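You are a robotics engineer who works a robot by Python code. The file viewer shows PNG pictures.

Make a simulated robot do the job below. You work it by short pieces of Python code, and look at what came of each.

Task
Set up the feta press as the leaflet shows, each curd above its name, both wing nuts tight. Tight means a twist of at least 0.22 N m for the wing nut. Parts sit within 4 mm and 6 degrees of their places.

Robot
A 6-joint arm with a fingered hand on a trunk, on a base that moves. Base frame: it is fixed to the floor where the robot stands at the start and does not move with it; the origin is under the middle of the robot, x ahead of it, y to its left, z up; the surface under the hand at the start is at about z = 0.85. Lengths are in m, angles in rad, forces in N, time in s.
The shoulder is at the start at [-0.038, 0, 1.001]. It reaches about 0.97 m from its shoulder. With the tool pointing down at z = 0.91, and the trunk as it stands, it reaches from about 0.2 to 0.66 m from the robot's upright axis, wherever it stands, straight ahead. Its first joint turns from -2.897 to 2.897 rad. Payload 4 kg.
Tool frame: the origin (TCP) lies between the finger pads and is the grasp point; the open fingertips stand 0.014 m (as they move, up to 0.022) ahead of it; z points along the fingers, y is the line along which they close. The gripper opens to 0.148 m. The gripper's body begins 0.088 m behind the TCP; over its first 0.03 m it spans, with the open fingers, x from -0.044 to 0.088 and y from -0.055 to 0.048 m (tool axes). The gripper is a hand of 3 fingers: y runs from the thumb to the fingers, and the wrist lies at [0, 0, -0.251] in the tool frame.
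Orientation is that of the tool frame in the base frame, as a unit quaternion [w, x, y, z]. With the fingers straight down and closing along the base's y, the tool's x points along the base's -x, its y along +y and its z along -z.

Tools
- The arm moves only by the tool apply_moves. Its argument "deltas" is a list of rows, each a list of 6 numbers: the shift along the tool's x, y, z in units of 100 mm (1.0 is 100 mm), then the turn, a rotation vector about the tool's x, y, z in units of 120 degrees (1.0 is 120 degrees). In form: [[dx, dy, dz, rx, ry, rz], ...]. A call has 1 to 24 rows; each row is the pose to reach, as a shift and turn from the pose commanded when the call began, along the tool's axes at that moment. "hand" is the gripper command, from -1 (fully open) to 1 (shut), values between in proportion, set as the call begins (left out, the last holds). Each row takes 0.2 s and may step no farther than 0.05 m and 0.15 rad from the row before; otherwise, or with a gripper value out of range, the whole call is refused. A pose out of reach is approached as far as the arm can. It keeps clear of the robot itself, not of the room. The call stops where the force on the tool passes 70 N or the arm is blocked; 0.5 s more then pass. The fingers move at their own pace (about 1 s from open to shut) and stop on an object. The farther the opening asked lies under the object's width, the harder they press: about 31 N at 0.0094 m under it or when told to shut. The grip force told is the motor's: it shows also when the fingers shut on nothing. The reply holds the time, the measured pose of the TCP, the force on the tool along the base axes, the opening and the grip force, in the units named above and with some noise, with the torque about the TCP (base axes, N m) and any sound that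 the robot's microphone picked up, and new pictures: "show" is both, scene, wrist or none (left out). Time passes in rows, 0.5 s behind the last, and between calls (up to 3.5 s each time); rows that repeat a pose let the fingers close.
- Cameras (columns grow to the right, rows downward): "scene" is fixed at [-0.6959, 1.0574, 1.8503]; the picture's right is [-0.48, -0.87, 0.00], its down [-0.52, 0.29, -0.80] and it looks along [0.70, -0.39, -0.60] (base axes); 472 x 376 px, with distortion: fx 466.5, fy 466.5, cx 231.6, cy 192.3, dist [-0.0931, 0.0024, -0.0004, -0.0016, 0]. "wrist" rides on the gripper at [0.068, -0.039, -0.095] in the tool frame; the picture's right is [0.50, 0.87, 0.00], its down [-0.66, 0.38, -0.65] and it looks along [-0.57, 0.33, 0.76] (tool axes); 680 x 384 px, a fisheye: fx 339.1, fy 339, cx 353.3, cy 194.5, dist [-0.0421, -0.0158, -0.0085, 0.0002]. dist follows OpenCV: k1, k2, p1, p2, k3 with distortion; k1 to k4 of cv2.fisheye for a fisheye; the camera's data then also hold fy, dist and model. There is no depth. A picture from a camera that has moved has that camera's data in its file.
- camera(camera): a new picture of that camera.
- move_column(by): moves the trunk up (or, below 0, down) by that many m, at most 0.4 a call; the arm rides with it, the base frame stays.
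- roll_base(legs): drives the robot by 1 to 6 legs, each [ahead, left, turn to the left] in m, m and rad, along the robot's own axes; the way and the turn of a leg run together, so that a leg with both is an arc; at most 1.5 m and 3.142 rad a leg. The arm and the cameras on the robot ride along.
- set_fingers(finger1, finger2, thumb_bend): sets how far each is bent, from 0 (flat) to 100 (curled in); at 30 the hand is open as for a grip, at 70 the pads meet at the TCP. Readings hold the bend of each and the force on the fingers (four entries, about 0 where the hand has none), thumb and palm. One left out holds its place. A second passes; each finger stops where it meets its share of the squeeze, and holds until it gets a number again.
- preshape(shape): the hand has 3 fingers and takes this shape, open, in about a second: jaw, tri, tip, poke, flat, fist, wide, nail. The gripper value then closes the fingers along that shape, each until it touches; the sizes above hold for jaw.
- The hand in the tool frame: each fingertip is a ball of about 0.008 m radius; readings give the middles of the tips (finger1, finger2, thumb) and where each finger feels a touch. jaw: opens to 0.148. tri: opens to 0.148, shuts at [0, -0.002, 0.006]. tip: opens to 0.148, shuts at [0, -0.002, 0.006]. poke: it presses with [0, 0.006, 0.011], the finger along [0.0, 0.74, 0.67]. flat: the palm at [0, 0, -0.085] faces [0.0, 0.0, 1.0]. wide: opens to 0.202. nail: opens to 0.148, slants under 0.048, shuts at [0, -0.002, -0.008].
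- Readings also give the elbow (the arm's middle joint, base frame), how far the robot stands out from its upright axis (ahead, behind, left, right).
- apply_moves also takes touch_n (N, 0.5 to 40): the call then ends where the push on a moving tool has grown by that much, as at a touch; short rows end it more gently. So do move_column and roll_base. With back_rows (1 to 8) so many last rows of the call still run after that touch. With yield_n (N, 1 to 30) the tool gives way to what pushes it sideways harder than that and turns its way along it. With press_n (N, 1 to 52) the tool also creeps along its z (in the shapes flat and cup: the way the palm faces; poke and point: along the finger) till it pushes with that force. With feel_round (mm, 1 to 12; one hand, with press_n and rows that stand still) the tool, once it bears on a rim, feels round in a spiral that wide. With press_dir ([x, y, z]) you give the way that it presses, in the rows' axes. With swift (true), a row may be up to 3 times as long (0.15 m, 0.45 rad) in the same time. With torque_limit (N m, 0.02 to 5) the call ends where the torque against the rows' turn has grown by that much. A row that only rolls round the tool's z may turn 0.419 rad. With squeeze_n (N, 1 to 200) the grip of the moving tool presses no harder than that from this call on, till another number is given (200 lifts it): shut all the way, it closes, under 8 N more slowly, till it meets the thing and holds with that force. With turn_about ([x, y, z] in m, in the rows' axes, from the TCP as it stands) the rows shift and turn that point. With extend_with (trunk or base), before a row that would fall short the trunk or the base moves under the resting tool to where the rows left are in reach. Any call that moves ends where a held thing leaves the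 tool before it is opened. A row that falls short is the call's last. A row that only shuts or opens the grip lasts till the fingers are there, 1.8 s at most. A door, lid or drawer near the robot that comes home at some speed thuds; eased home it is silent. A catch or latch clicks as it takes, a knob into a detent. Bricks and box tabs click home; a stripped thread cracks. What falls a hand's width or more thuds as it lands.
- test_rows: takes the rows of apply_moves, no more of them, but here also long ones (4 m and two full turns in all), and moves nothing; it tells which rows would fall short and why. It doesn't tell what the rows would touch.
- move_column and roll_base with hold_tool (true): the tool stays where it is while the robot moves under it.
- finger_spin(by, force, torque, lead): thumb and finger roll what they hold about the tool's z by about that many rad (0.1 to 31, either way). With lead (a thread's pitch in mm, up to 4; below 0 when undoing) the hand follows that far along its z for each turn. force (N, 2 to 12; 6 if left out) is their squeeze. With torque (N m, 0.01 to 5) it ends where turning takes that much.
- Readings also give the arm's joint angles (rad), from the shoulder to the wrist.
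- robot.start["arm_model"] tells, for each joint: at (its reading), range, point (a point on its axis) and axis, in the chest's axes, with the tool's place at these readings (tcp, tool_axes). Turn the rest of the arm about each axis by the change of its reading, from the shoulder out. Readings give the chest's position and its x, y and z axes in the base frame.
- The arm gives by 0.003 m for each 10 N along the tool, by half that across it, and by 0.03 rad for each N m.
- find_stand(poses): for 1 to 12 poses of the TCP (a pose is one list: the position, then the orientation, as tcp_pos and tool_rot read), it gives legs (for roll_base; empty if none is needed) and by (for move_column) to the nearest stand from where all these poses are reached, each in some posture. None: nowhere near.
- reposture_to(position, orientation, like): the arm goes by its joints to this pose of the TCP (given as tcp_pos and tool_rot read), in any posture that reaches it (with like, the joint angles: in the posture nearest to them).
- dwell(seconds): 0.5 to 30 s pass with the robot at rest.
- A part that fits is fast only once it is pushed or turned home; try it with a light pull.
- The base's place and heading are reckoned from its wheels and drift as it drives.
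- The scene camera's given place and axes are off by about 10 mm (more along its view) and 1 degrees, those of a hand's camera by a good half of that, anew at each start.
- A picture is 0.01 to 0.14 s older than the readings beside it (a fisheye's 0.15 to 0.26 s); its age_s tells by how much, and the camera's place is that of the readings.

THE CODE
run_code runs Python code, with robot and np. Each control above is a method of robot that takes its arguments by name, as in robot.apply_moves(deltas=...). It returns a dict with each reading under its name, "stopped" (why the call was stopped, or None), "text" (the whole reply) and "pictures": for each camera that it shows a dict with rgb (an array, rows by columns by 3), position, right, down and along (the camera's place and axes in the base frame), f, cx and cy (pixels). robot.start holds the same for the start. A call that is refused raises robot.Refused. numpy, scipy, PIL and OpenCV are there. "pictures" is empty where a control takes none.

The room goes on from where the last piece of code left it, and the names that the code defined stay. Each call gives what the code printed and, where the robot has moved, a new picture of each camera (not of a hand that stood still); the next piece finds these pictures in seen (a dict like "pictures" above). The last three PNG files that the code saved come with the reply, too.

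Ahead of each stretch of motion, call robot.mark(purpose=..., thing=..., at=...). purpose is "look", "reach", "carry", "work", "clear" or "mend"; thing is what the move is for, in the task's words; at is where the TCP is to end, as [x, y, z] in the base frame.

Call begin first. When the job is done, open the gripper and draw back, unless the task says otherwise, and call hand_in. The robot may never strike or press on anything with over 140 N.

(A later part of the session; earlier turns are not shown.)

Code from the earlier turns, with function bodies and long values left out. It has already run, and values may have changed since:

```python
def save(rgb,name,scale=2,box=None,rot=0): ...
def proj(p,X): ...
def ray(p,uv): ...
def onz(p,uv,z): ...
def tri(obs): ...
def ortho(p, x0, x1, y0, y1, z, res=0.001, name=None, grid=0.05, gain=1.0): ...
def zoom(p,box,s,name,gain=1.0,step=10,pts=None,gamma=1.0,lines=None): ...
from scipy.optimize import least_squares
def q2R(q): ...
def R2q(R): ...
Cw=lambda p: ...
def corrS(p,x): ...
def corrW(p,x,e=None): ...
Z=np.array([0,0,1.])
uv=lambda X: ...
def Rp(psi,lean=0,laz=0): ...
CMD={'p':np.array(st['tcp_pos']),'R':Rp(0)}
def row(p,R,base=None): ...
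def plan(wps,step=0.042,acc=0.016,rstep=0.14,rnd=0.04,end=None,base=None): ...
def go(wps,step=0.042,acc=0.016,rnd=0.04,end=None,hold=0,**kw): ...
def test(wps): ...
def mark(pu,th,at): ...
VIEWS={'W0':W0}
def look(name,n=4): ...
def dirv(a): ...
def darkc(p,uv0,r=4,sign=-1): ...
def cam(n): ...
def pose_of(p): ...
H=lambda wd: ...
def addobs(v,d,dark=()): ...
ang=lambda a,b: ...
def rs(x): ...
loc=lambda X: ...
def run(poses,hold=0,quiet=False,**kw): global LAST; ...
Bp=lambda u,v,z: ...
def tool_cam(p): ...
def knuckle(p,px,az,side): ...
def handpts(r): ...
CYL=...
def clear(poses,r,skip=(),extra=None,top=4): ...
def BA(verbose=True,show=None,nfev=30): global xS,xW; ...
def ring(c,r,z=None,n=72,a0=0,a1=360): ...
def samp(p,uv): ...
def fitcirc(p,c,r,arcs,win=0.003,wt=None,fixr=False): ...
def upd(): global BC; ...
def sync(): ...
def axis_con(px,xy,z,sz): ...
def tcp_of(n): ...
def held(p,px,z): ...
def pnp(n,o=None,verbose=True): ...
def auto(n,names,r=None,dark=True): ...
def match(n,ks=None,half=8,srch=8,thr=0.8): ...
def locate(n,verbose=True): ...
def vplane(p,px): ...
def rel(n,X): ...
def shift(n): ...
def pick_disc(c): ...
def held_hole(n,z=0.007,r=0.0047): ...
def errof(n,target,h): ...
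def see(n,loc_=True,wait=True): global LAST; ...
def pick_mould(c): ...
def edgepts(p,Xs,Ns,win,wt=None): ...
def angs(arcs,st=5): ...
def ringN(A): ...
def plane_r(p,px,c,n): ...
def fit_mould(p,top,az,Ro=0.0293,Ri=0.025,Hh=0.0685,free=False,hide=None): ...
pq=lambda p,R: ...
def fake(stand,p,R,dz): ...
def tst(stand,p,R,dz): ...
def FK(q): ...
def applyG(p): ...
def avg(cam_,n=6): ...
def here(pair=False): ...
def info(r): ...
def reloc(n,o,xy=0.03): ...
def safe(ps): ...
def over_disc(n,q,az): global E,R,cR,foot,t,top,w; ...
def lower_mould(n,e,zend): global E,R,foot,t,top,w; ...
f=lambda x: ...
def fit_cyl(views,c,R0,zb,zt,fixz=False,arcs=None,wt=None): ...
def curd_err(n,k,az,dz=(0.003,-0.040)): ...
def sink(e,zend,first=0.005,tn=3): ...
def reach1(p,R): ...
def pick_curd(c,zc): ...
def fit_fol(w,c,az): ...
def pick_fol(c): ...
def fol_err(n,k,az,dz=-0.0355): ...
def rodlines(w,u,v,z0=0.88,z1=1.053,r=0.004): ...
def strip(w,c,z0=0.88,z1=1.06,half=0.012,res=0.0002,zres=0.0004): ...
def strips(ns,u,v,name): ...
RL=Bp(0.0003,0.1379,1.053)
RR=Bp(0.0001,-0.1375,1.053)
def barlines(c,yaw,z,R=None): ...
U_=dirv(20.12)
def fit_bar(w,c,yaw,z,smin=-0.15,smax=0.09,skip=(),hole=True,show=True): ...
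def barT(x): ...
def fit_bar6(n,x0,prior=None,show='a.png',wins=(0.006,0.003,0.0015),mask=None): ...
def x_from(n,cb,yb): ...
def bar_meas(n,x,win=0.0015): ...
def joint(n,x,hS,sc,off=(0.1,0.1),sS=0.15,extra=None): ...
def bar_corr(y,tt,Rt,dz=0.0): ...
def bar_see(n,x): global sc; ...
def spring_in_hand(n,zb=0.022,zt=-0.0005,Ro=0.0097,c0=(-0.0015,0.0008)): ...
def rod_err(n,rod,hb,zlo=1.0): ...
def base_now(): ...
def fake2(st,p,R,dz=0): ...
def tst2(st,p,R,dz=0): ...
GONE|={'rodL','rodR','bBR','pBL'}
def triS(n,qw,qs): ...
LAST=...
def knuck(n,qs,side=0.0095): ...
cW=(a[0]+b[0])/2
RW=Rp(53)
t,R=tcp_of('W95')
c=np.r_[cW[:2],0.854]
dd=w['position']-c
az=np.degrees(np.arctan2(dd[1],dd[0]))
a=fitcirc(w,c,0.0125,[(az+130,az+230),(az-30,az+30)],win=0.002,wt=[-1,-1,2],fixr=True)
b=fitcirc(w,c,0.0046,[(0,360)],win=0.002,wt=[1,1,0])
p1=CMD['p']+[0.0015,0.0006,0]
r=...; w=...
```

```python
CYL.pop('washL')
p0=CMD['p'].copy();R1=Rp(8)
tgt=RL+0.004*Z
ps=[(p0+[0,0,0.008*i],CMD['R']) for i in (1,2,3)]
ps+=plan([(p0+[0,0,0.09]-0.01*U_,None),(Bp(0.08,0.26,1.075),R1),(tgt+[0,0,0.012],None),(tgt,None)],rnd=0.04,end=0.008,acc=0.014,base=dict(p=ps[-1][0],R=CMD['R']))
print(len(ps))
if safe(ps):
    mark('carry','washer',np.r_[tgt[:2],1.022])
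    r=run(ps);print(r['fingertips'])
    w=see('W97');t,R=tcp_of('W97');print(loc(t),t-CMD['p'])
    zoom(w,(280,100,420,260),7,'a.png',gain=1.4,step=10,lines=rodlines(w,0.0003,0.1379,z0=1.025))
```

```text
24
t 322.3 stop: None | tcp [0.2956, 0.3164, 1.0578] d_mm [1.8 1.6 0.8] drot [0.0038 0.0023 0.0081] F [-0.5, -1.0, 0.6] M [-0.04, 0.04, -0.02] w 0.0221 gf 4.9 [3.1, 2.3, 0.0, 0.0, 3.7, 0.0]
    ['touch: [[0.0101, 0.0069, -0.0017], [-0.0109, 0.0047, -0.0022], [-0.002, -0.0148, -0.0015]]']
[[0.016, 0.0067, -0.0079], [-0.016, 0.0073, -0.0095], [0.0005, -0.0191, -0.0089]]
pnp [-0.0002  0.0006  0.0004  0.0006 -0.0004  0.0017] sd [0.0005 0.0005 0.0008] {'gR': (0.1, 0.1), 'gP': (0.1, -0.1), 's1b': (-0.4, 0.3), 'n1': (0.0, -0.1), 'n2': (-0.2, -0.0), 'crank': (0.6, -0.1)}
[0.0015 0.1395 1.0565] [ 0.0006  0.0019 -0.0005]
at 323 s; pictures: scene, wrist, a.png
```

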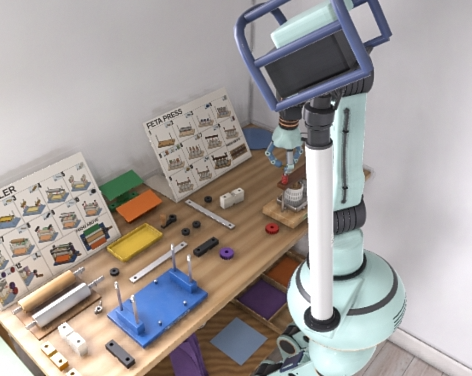

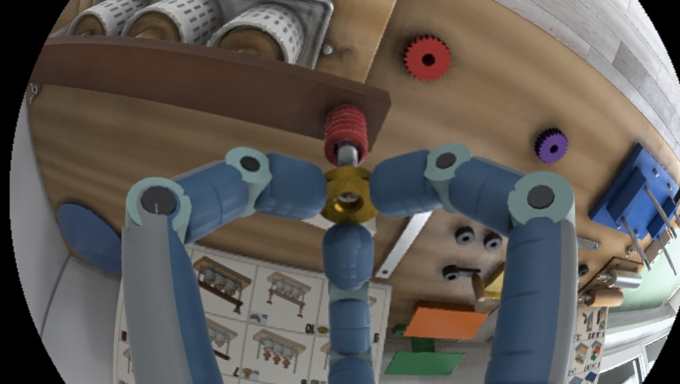

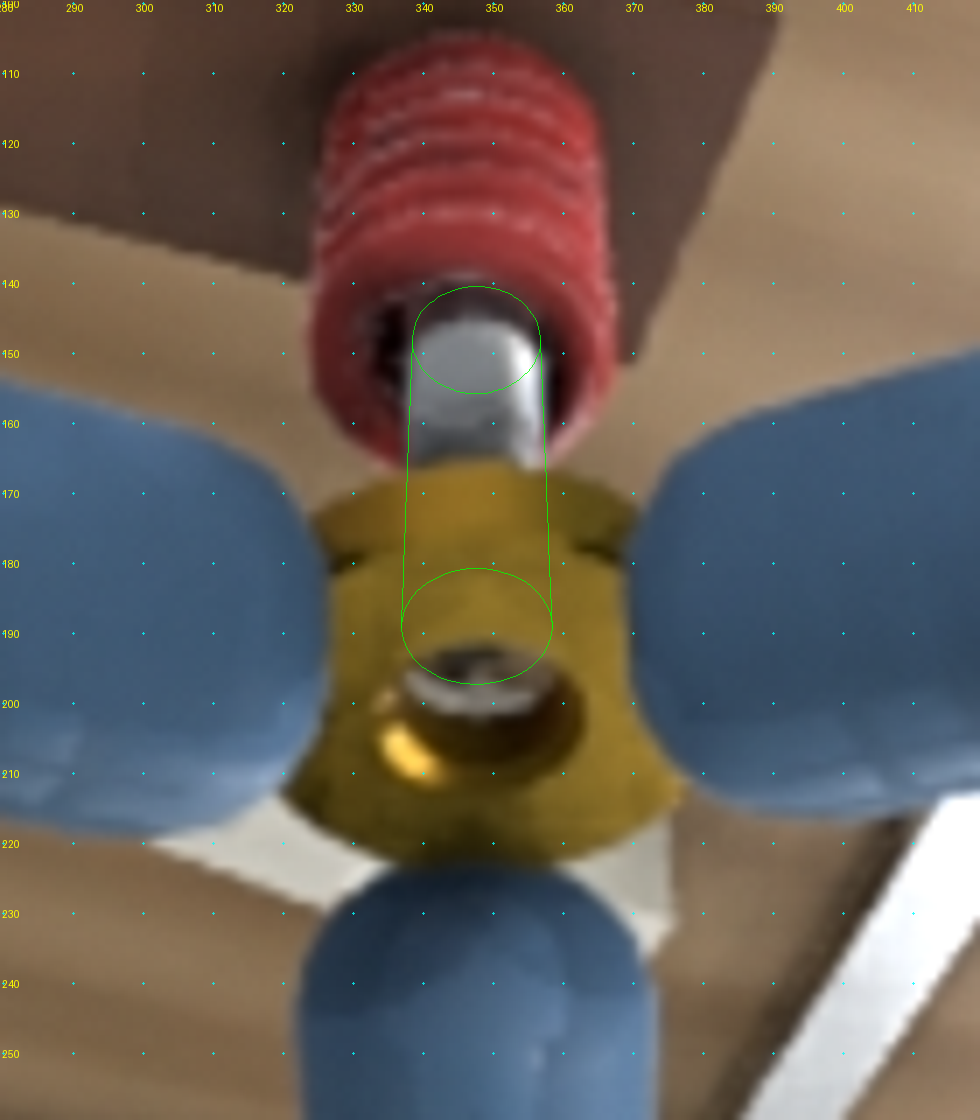

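```python
def washer_in_hand(n,c0,show='a.png',th=0.0045):
    p=tool_cam(VIEWS[n]);x=np.array(c0,float);R0=0.0126
    for win in (0.002,0.0012):
        N1=ringN(angs([(-30+108,-30+150),(-30+210,-30+250)],4));e1=edgepts(p,x+R0*N1,N1,win,wt=[-1,-1,2])
        N2=ringN(angs([(-30-35,-30-15),(-30+15,-30+35)],4));e2=edgepts(p,x+R0*N2+th*Z,N2,win,wt=[-1,-1,2])
        N3=ringN(angs([(-30-55,-30+55)],6));e3=edgepts(p,x+0.0047*N3,N3,win,wt=[1,1,-2])
        def f(y):
            d=lambda e,z:np.linalg.norm((onz(p,e,z)-y)[:,:2],axis=1)
            return np.r_[d(e1,y[2])-R0,d(e2,y[2]+th)-R0,d(e3,y[2])-0.0047]/0.0002
        s=least_squares(f,x,loss='soft_l1',x_scale=0.001);x=s.x
    print('washer top centre mm',(x*1e3).round(2),'sd',(np.sqrt(np.diag(np.linalg.inv(s.jac.T@s.jac)))*1e3).round(2),'res',np.median(np.abs(s.fun)).round(2))
    zoom(p,(300,150,400,245),10,show,gain=1.6,step=0,pts=np.vstack([e1,e2,e3]),lines=[proj(p,ring(x,R0)),proj(p,ring(x+th*Z,R0,a0=-110,a1=50)),proj(p,ring(x,0.0047)),proj(p,ring(x+th*Z,0.0045))])
    return x
p_=tool_cam(VIEWS['W97'])
for z in (-0.006,-0.004,-0.002,0): print(z,onz(p_,(348.5,201.5),z)[0], [round(np.linalg.norm(onz(p_,q,z)[0]-onz(p_,(348.5,201.5),z)[0]),4) for q in ((319.5,213),(377,213.5),(348,175.5),(332,221),(367,221))])
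x96=washer_in_hand('W96',onz(tool_cam(VIEWS['W96']),(351,207.5),-0.005)[0],show='b.png')
xw=washer_in_hand('W97',onz(p_,(348.5,201.5),-0.003)[0])
e=rod_err('W97',RL,xw+0.0045*Z)
```

```text
-0.006 [ 0.0031 -0.0027 -0.006 ] [np.float64(0.0118), np.float64(0.0117), np.float64(0.0113), np.float64(0.0113), np.float64(0.0117)]
-0.004 [ 0.0015 -0.0018 -0.004 ] [np.float64(0.012), np.float64(0.012), np.float64(0.0116), np.float64(0.0116), np.float64(0.012)]
-0.002 [-0.     -0.0009 -0.002 ] [np.float64(0.0123), np.float64(0.0123), np.float64(0.0118), np.float64(0.0118), np.float64(0.0123)]
0 [-0.0016 -0.      0.    ] [np.float64(0.0126), np.float64(0.0125), np.float64(0.0121), np.float64(0.0121), np.float64(0.0125)]
washer top centre mm [ 0.48 -0.28 -5.96] sd [0.22 0.14 0.28] res 0.52
washer top centre mm [-2.17  0.41  1.31] sd [0.24 0.15 0.32] res 0.55
edges mm [(np.float64(-9.4), 3.5), (np.float64(-4.2), 8.8), (np.float64(2.4), 10.1), (np.float64(4.0), 19.1), (np.float64(5.8), 4.9), (np.float64(8.2), 2.9)] nn [-0.6124  0.7905  0.    ]
err mm [-2.7  -2.64  2.31]
at 323 s; pictures: b.png, a.png
```

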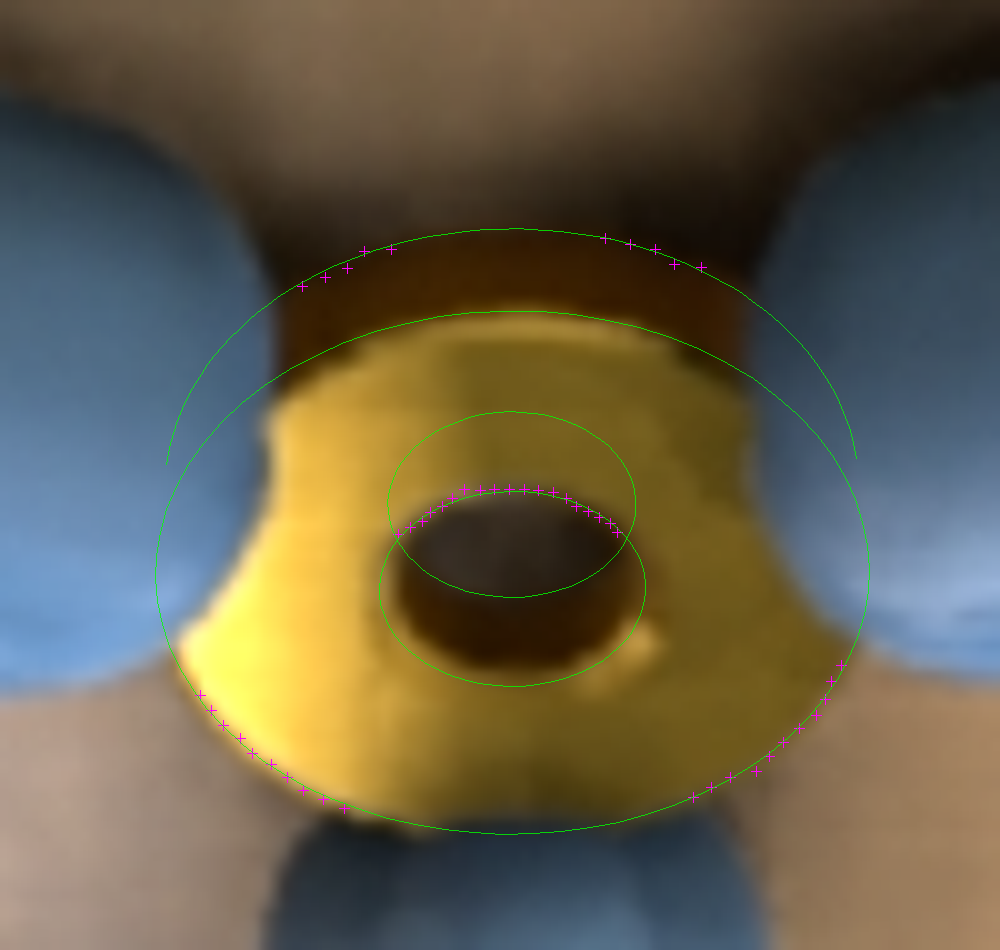

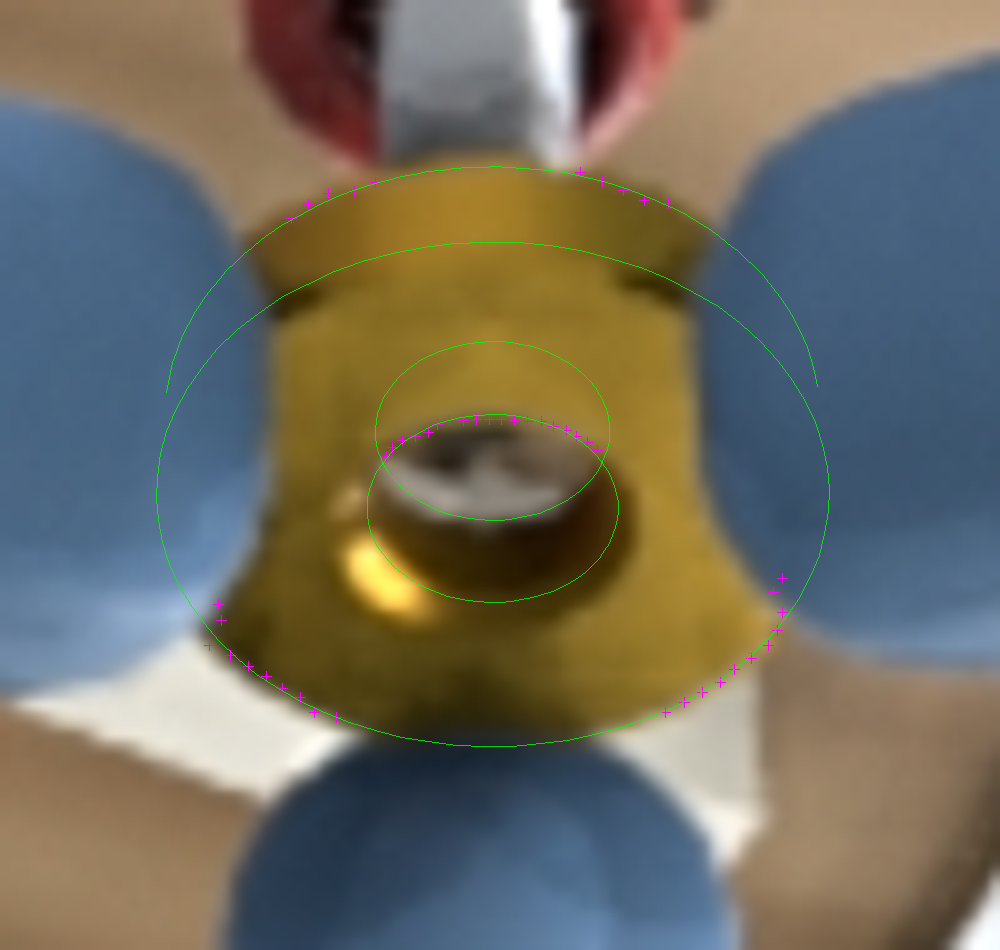

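```python
shift('W97');hw_=np.array([-0.0003,-0.0007,0.003])
t,R=tcp_of('W97');e=RL-(t+R@hw_);print(e)
go([(CMD['p']+[e[0],e[1],0],None)],step=0.003,acc=0.003)
w=see('W98');t,R=tcp_of('W98');print(loc(t),t-CMD['p'],LAST['text'][60:160],LAST['fingertips'])
e=rod_err('W98',RL,hw_)
zoom(w,(300,130,400,240),10,'a.png',gain=1.5,step=10,lines=rodlines(w,0.0003,0.1379,z0=1.025))
```

```text
[-0.001  -0.0013 -0.0005]
t 323.3 stop: None | tcp [0.294, 0.3147, 1.0552] d_mm [ 0.6 -0.7 -1.3] drot [0.0019 0.0021 0.0081] F [0.0, 0.7, -1.7] M [-0.02, 0.0, 0.01] w 0.0216 gf 4.4 [2.0, 2.4, 0.0, 0.0, 2.3, 0.1]
    ['touch: [[0.0106, 0.0072, -0.002], [-0.0114, 0.0053, -0.0019], [-0.0018, -0.0145, -0.0028]]']
pnp [-0.      0.0008 -0.0002 -0.0001  0.0011  0.0014] sd [0.0005 0.0005 0.0007] {'gR': (-0.0, 0.1), 'gP': (0.0, 0.2), 's1b': (-0.2, 0.0), 'n1': (0.2, -0.2), 'n2': (-0.3, 0.0), 'crank': (0.7, -0.2)}
[0.0003 0.1387 1.0554] [ 0.0001  0.0001 -0.0011] , -0.072, 0.997, 0.001]
wrist_force: [-0.3, 0.5, -0.5]
mean force: [-0.3, -0.04, -0.21]
moment: [-0. [[0.0161, 0.0082, -0.0098], [-0.0151, 0.0083, -0.0085], [0.0002, -0.0171, -0.0089]]
edges mm [(np.float64(-8.6), 4.6), (np.float64(-4.0), 7.9), (np.float64(2.8), 9.1), (np.float64(4.2), 19.5), (np.float64(6.0), 4.9), (np.float64(8.6), 3.9)] nn [-0.6154  0.7882  0.    ]
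err mm [-0.11 -0.07  0.58]
at 324 s; pictures: scene, wrist, a.png
```

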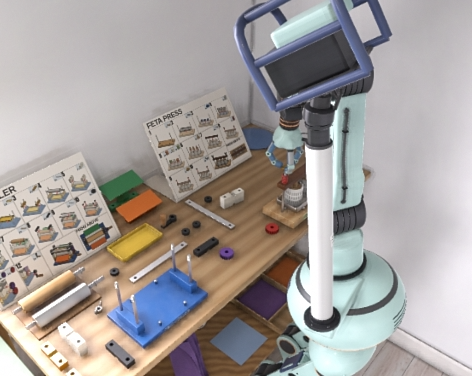

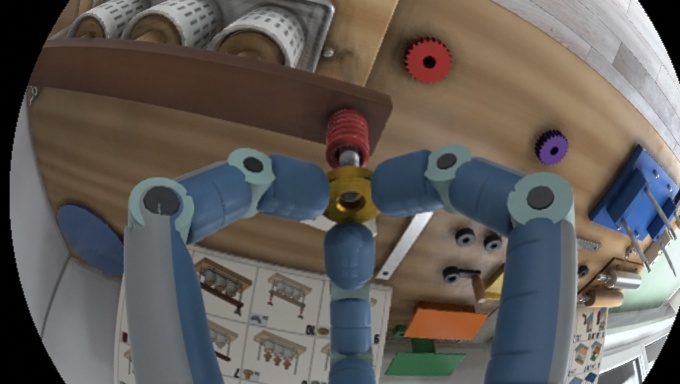

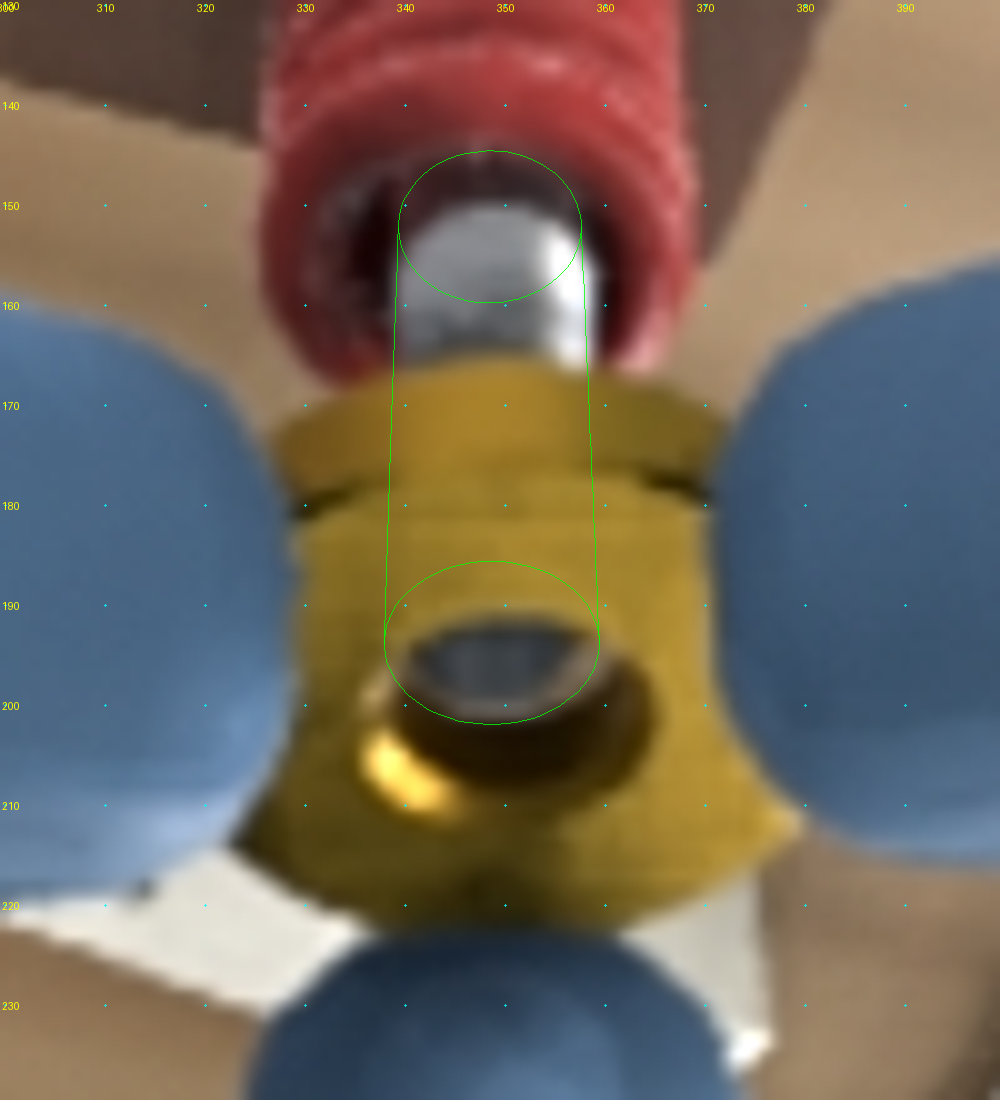

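```python
shift('W98');p1=CMD['p']+[0.0002,-0.0003,0]
r=go([(p1+[0,0,-0.002],None),(np.r_[p1[:2],1.0285],None)],step=0.004,acc=0.002,end=0.003,rnd=0.0005,touch_n=3);print(CMD['p'],r['fingertips'])
w=see('W99');t,R=tcp_of('W99');print(loc(t),t-CMD['p'],LAST['text'][60:160])
zoom(w,(290,120,410,280),7,'a.png',gain=1.5,step=10,lines=rodlines(w,0.0003,0.1379,z0=1.03))
VIEWS['SW99']=avg('scene',8);sc=cam('SW99')
zoom(sc,(255,135,335,215),10,'b.png',gain=1.3,step=0,lines=[proj(sc,L) for L in barlines(Bp(0,0,0),0,0.998)])
```

```text
t 326.0 stop: stopped in row 8: the force on the tool changed by as much as was asked; the commanded pose now lies on the row's line, as far along as the tool got | tcp [0.2927, 0.3147, 1.0337] d_mm [-1.  -0.5  1.1] drot [0.0019 0.0021 0.0081] F [0.4, -0.5, 1.2] M [-0.01, 0.01, -0.01] w 0.0205 gf 4.9 [3.5, 4.1, 0.0, 0.0, 2.2, 0.0]
    ['touch: [[0.0108, 0.008, -0.0016], [-0.011, 0.0058, -0.0017], [-0.0018, -0.0126, -0.0014]]']
[0.2937 0.3152 1.0326] [[0.0161, 0.0082, -0.0098], [-0.0151, 0.0083, -0.0085], [0.0002, -0.0171, -0.0089]]
pnp [-0.0011  0.0003  0.0004  0.0012  0.0007  0.0023] sd [0.0005 0.0004 0.0006] {'wbR': (-0.0, -0.0), 'gR': (0.0, -0.0), 'gP': (0.0, 0.2), 's1b': (-0.6, 0.1), 'n1': (-0.0, -0.2), 'n2': (0.3, -0.2), 'crank': (0.4, 0.1)}
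[-0.0009  0.1386  1.0331] [-0.0013 -0.0002  0.0004] , -0.072, 0.997, 0.001]
wrist_force: [0.2, 0.4, 0.2]
mean force: [-0.15, 0.26, 0.57]
moment: [0.02,
at 327 s; pictures: scene, wrist, a.png, b.png
```

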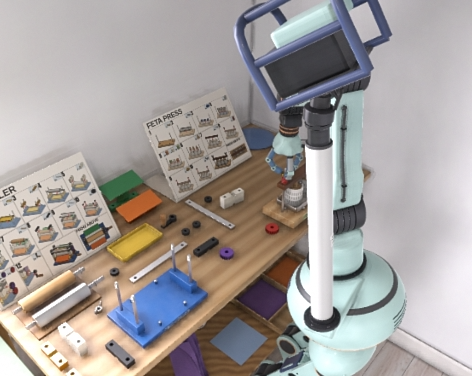

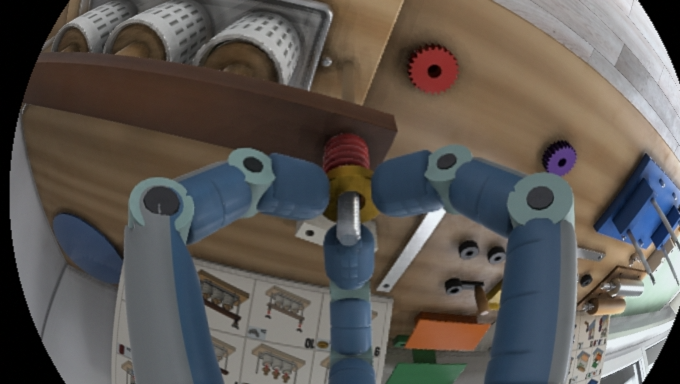

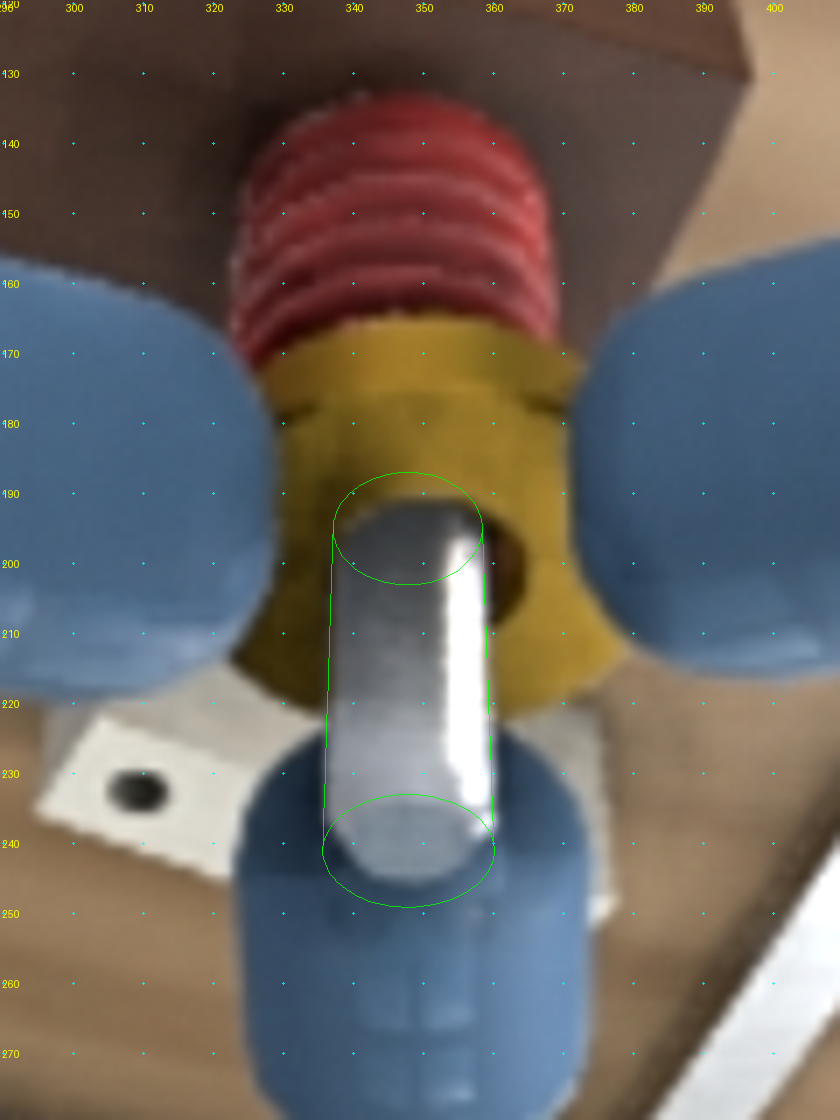

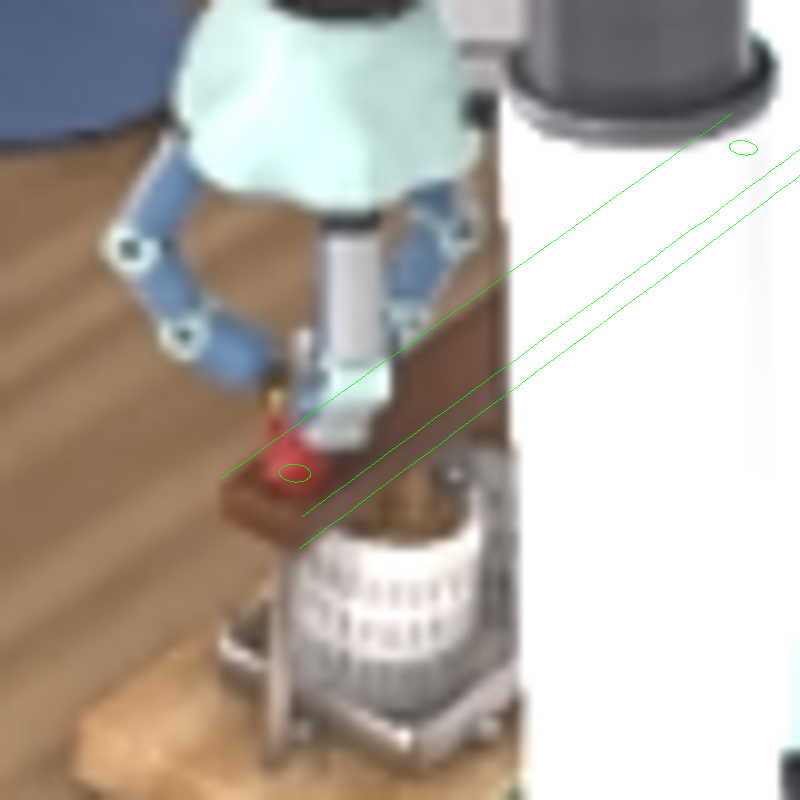

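```python
shift('W99');p1=CMD['p']+[0.0014,-0.0005,0]
r=go([(p1+[0,0,-0.0003],None),(np.r_[p1[:2],1.0283],None)],step=0.002,acc=0.002,rnd=0.0003,touch_n=3);print(CMD['p'],r['fingertips'])
w=see('W100');t,R=tcp_of('W100');print(loc(t),t-CMD['p'],LAST['text'][60:160])
zoom(w,(290,120,410,280),7,'a.png',gain=1.5,step=10,lines=rodlines(w,0.0003,0.1379,z0=1.03))
```

```text
t 327.7 stop: stopped in row 3: the force on the tool changed by as much as was asked; the commanded pose now lies on the row's line, as far along as the tool got | tcp [0.295, 0.3139, 1.033] d_mm [ 1.2 -0.6  0.7] drot [0.0019 0.0021 0.0081] F [-0.3, -0.2, 1.1] M [0.05, -0.03, 0.01] w 0.0199 gf 5.2 [4.3, 4.5, 0.0, 0.0, 1.9, 0.0]
    ['touch: [[0.0113, 0.0082, -0.0021], [-0.011, 0.0061, -0.002], [-0.0008, -0.0131, -0.0024]]']
[0.2938 0.3145 1.0323] [[0.0161, 0.0082, -0.0098], [-0.0151, 0.0083, -0.0085], [-0.0001, -0.0171, -0.0085]]
pnp [-0.0011 -0.0001  0.0003  0.0005  0.0001  0.0032] sd [0.0005 0.0004 0.0006] {'wbR': (0.1, -0.0), 'gR': (0.0, -0.0), 'gP': (0.1, -0.0), 's1b': (-0.5, 0.3), 'n1': (-0.2, -0.0), 'n2': (0.0, -0.1), 'crank': (0.6, -0.0)}
[0.0006 0.1365 1.0335] [ 0.0008 -0.0009  0.0012] , -0.072, 0.997, 0.001]
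wrist_force: [-1.3, 0.9, 0.8]
mean force: [-1.11, 0.78, 1.22]
moment: [0.0,
at 328 s; pictures: scene, wrist, a.png
```

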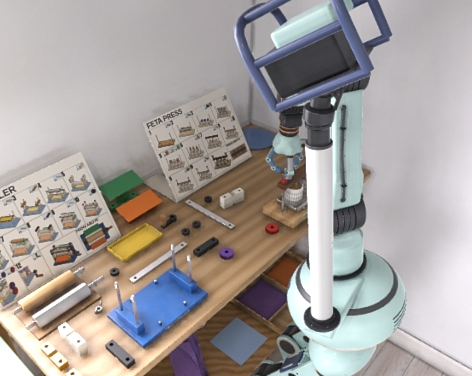

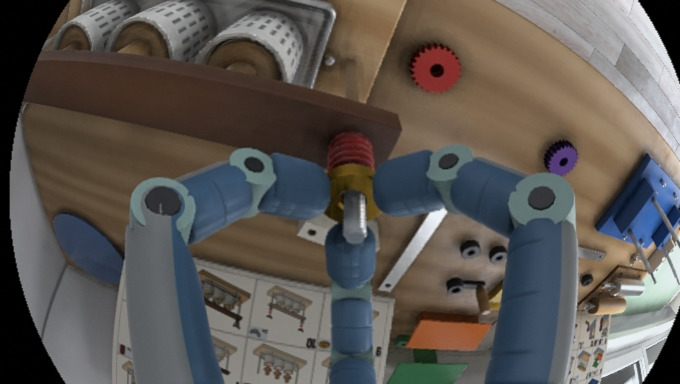

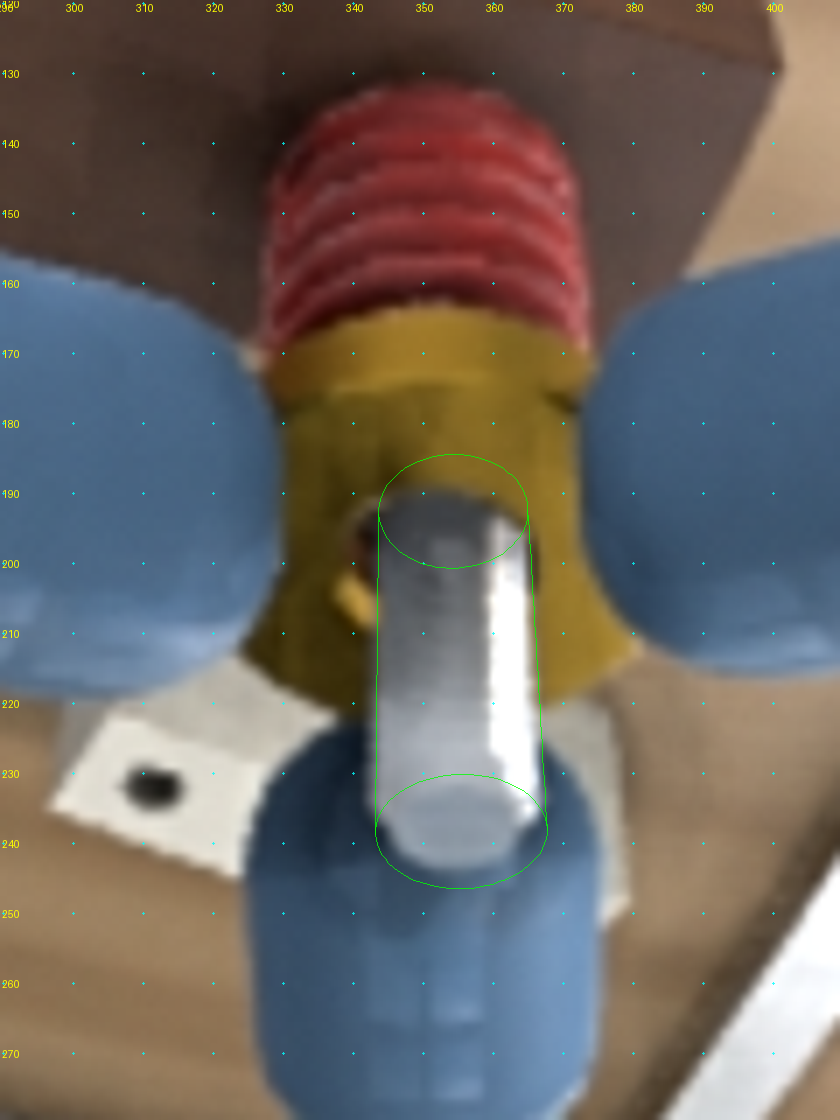

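```python
shift('W100');p1=CMD['p']+[-0.0010,0.0008,0]
r=run([(p1+[0,0,-0.0003],CMD['R']),(p1+[0,0,-0.001],CMD['R']),(p1+[0,0,-0.002],CMD['R']),(p1+[0,0,-0.0035],CMD['R'])],touch_n=3);print(CMD['p'],r['fingertips'])
w=see('W101');t,R=tcp_of('W101');print(loc(t),t-CMD['p'],LAST['text'][60:160])
zoom(w,(290,120,410,280),7,'a.png',gain=1.5,step=10,lines=rodlines(w,0.0003,0.1379,z0=1.03))
```

```text
t 329.9 stop: stopped in row 4: the force on the tool changed by as much as was asked; the commanded pose now lies on the row's line, as far along as the tool got | tcp [0.2935, 0.3143, 1.0315] d_mm [-0.7  0.4 -1.9] drot [0.002  0.0001 0.0081] F [-0.4, 0.4, 1.9] M [0.01, -0.01, 0.0] w 0.0204 gf 4.9 [4.6, 4.7, 0.0, 0.0, 3.0, 0.1]
    ['touch: [[0.0112, 0.0075, -0.0024], [-0.0116, 0.0054, -0.0019], [-0.0012, -0.0134, -0.0017]]']
[0.2942 0.3139 1.0334] [[0.0161, 0.0082, -0.0098], [-0.0151, 0.0083, -0.0085], [-0.0001, -0.0171, -0.0085]]
pnp [-0.0007 -0.     -0.0004  0.      0.0035  0.0008] sd [0.0006 0.0004 0.0007] {'wbR': (-0.3, -0.3), 'gR': (0.1, 0.1), 'gP': (-0.0, 0.2), 's1b': (-0.1, 0.0), 'n1': (-0.1, -0.1), 'n2': (0.2, -0.1), 'crank': (0.8, -0.0)}
[0.0007 0.1376 1.0322] [ 0.0001  0.0007 -0.0012] 0.072, 0.997, 0.001]
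wrist_force: [-1.0, 0.0, 2.9]
mean force: [0.17, 0.31, 2.73]
moment: [-0.02, -0
at 330 s; pictures: scene, wrist, a.png
```

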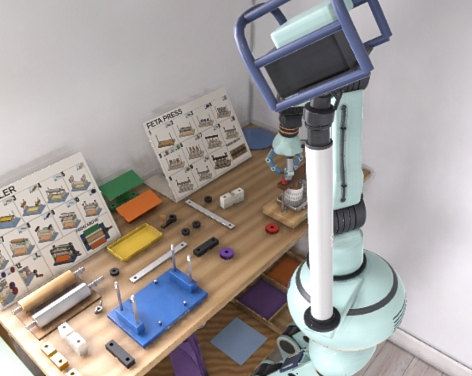

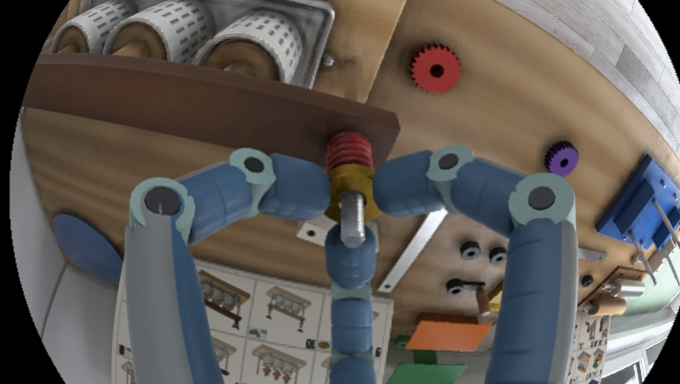

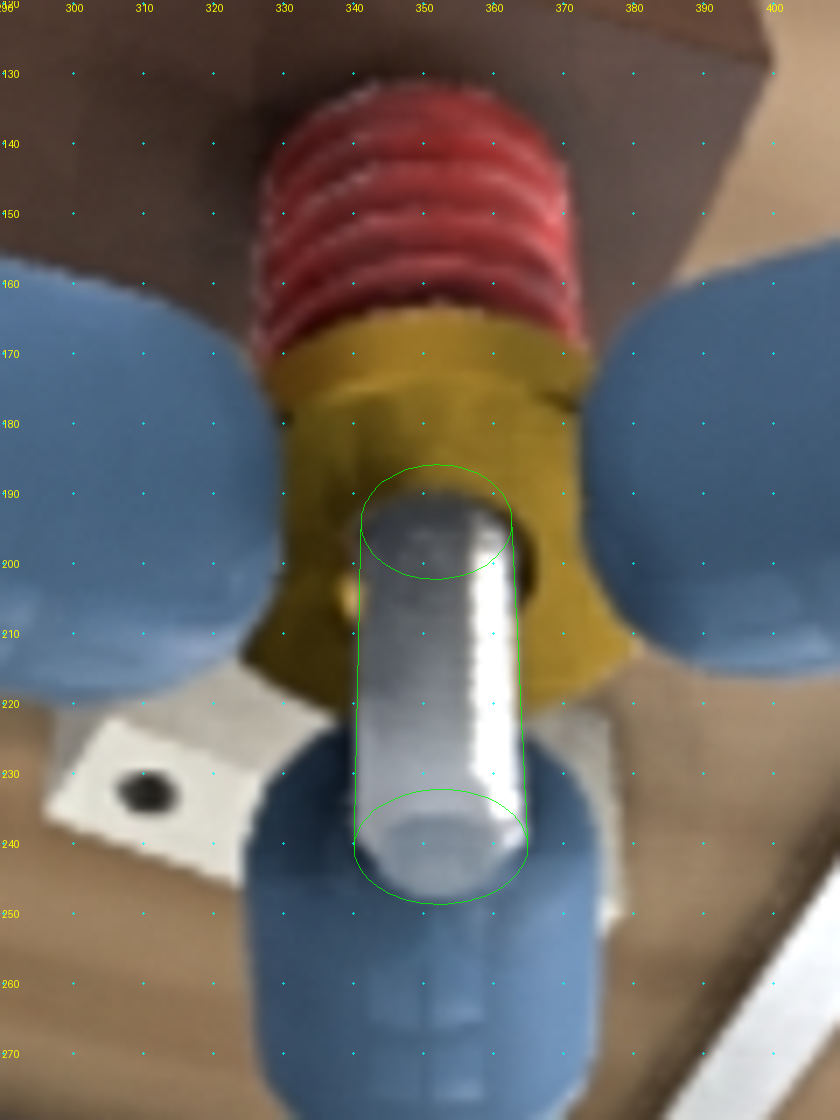

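```python
shift('W101');CYL['sprL']=(0.0003,0.1379,0.0127,1.034);CYL['sprR']=(0,-0.1375,0.01,1.032)
p0=CMD['p'].copy();RW=Rp(-10)
cW=Bp(-0.0345,-0.2507,0.854);tgt=np.r_[cW[:2],0.868]
ps=plan([(p0+[0,0,0.048],None),(Bp(-0.04,-0.235,1.082),RW),(tgt+[0,0,0.1],None),(tgt,None)],rnd=0.025,end=0.011)
c=clear(ps[2:],0.05,skip=('washR',),top=6)
if c>0.004 and safe(ps):
    mark('clear','washer',p0+[0,0,0.048])
    run([(CMD['p'],CMD['R'])],hand=H(0.036))
    mark('reach','washer',np.r_[cW[:2],0.85])
    r=run(ps);print(r['fingertips'],r['bend'])
    w=see('W102');t,R=tcp_of('W102');print(loc(t),t-CMD['p'])
    c=cW.copy();dd=w['position']-c;az=np.degrees(np.arctan2(dd[1],dd[0]))
    a=fitcirc(w,c,0.0125,[(az+130,az+230),(az-30,az+30)],win=0.003,wt=[-1,-1,2],fixr=True);b=fitcirc(w,c,0.0046,[(0,360)],win=0.002,wt=[1,1,0]);print(a[0]-t,b[0]-t,b[1])
    zoom(w,(240,90,460,280),5,'a.png',gain=1.3,step=0,lines=[proj(w,ring(a[0],a[1])),proj(w,ring(b[0],b[1]))])
```

```text
16 rows [('rodR', (0.018, 6)), ('sprL', (0.023, 0)), ('rodL', (0.027, 0)), ('board', (0.034, 15)), ('bar', (0.035, 0)), ('sprR', (0.036, 6))]
t 331.5 stop: None | tcp [0.2952, 0.3135, 1.0326] d_mm [ 0.9 -1.1  0.4] drot [0.0019 0.0021 0.0081] F [-0.8, -1.3, -0.6] M [-0.03, 0.0, -0.07] w 0.0349 gf 0.0 [0.0, 0.0, 0.0, 0.1, 0.0, 0.0]
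    ['mean force: [-0.32, 0.12, 1.47]']
t 335.6 stop: None | tcp [0.3963, -0.0614, 0.8669] d_mm [ 1.5  0.7 -1.1] drot [0.0002 0.002  0.0059] F [0.0, 0.5, 0.6] M [0.04, 0.03, -0.02] w 0.0349 gf 0.2 [0.1, 0.0, 0.1, 0.0, 0.0, 0.0]
[[0.0224, 0.0127, -0.0076], [-0.0219, 0.0127, -0.0082], [-0.0001, -0.0254, -0.0074]] [65.0, 65.0, 53.0]
few landmarks ['washR']
pnp [-0.0005  0.0023 -0.0001  0.0001  0.     -0.    ] sd [0.0006 0.0003 0.0009] {'washR': (0.1, -0.0)}
[-0.033  -0.2476  0.8664] [ 0.0004  0.0034 -0.0016]
[-0.0002 -0.0033 -0.0124] [-0.0005 -0.0035 -0.0124] 0.00441383236717164
at 336 s; pictures: scene, wrist, a.png
```

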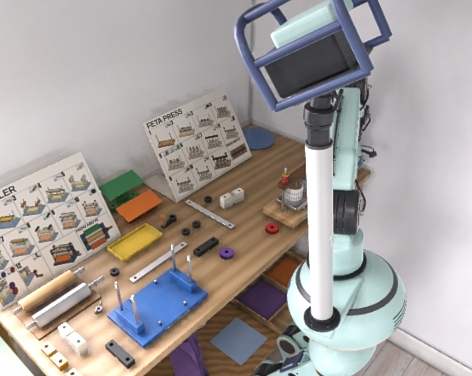

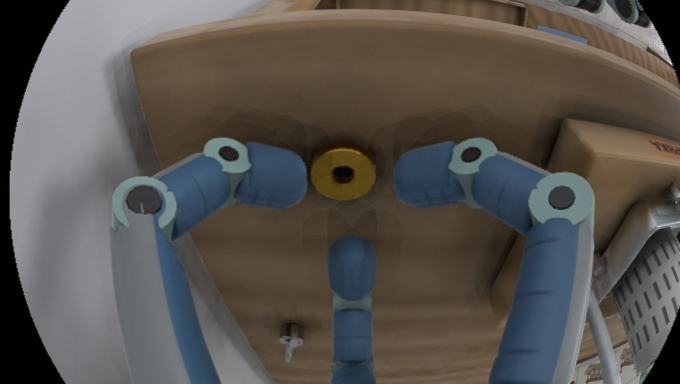

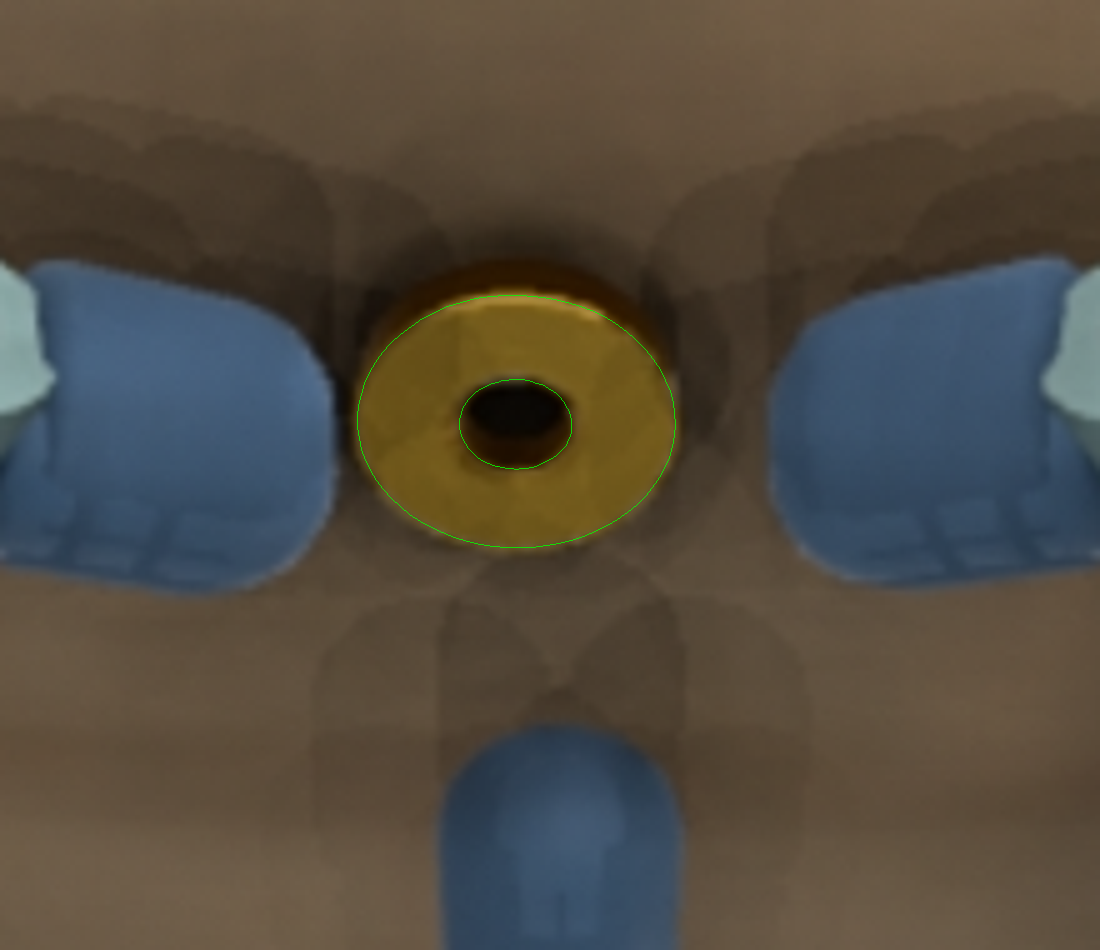

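```python
shift('W102');p1=CMD['p']+[-0.0004,-0.0033,0]
r=go([(p1+[0,0,-0.006],None),(np.r_[p1[:2],0.845],None)],step=0.005,acc=0.004,end=0.0015,rnd=0.001,touch_n=2.5);print(CMD['p'],r['fingertips'])
if CMD['p'][2]<0.8535:
    r=run([(CMD['p'],CMD['R'])],hold=5,hand=1,squeeze_n=5,press_n=3);print(r['fingertips'],r['bend'],CMD['p'])
    w=see('W103',False,wait=False)
    zoom(w,(240,110,460,290),4,'b.png',gain=1.3,step=0)
    if 0.019<r['width']<0.027 and r['finger_force']>3:
        CYL.pop('washR');GONE.add('washR')
        p0=CMD['p'].copy();tgt=RR+0.007*Z
        ps=[(p0+[0,0,0.008*i],CMD['R']) for i in (1,2,3)]
        ps+=plan([(Bp(-0.03,-0.24,1.0),None),(Bp(-0.02,-0.215,1.076),None),(tgt+[0,0,0.012],None),(tgt,None)],rnd=0.025,end=0.008,acc=0.014,base=dict(p=ps[-1][0],R=CMD['R']))
        c=clear([(p+[0,0,0.014],R) for p,R in ps[:-2]],0.045,top=4)
        if safe(ps) and c>0.003:
            mark('carry','washer',np.r_[tgt[:2],1.033])
            r=run(ps);print(r['fingertips'])
            w=see('W104');t,R=tcp_of('W104');print(loc(t),t-CMD['p'])
            zoom(w,(290,110,410,250),8,'a.png',gain=1.4,step=10,lines=rodlines(w,0.0001,-0.1375,z0=1.03))
```

```text
t 337.7 stop: stopped in row 6: the force on the tool changed by as much as was asked; the commanded pose now lies on the row's line, as far along as the tool got | tcp [0.3952, -0.0651, 0.851] d_mm [ 0.4 -3.1  0.7] drot [0.0002 0.002  0.0059] F [-0.8, 0.0, 0.7] M [0.01, 0.02, -0.01] w 0.0351 gf 0.0 [0.8, 0.1, 0.1, 0.1, 0.1, 0.1]
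    ['touch: [[0.0184, 0.0117, 0.0004], -, -]']
[ 0.3948 -0.062   0.8503] [[0.0224, 0.0127, -0.0076], [-0.0219, 0.0127, -0.0082], [-0.0001, -0.0254, -0.0074]]
t 339.7 stop: None | tcp [0.3966, -0.0639, 0.8488] d_mm [-0.1  1.5 -0.9] drot [-0.002   0.0002  0.0059] F [-1.2, 0.7, 2.3] M [0.01, -0.02, 0.0] w 0.0219 gf 5.6 [5.0, 3.9, 0.0, 0.0, 3.7, 0.0]
    ['mean force: [0.08, 0.5, 2.58]', 'touch: [[0.0116, 0.0055, -0.0063], [-0.0109, 0.005, -0.0068], [-0.0007, -0.0144, -0.0053]]']
[[0.0157, 0.009, -0.0079], [-0.0154, 0.0099, -0.0091], [0.0001, -0.0198, -0.0096]] [71.0, 70.0, 57.0] [ 0.3967 -0.0654  0.8497]
12 rows [('rodR', (0.03, 10)), ('board', (0.039, 0)), ('wall', (0.044, 2)), ('sprR', (0.046, 11))]
t 343.0 stop: None | tcp [0.3877, 0.0558, 1.0572] d_mm [-0.7 -0.3 -2.8] drot [-0.0018  0.0022  0.0059] F [0.1, 0.3, -1.3] M [0.03, 0.0, -0.03] w 0.0202 gf 5.5 [2.0, 2.6, 0.0, 0.1, 3.3, 0.1]
    ['touch: [[0.0114, 0.003, -0.0021], [-0.0136, 0.0023, -0.0011], [0.0001, -0.0145, -0.0015]]']
[[0.0147, 0.0063, -0.0092], [-0.0163, 0.0068, -0.0076], [0.0, -0.0195, -0.0082]]
pnp [-0.0023 -0.0003  0.0001  0.0001  0.0013 -0.0028] sd [0.0011 0.0007 0.0008] {'gR': (0.2, -0.2), 's1b': (0.9, -0.2), 'n1': (-0.2, 0.4), 'n2': (-0.2, 0.3), 'crank': (-0.4, -0.0), 'bFL': (0.0, -0.3), 'pFL': (0.3, -0.4)}
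[-0.0033 -0.1372  1.0584] [-0.0033 -0.0009 -0.0016]
at 343 s; pictures: scene, wrist, b.png, a.png
```

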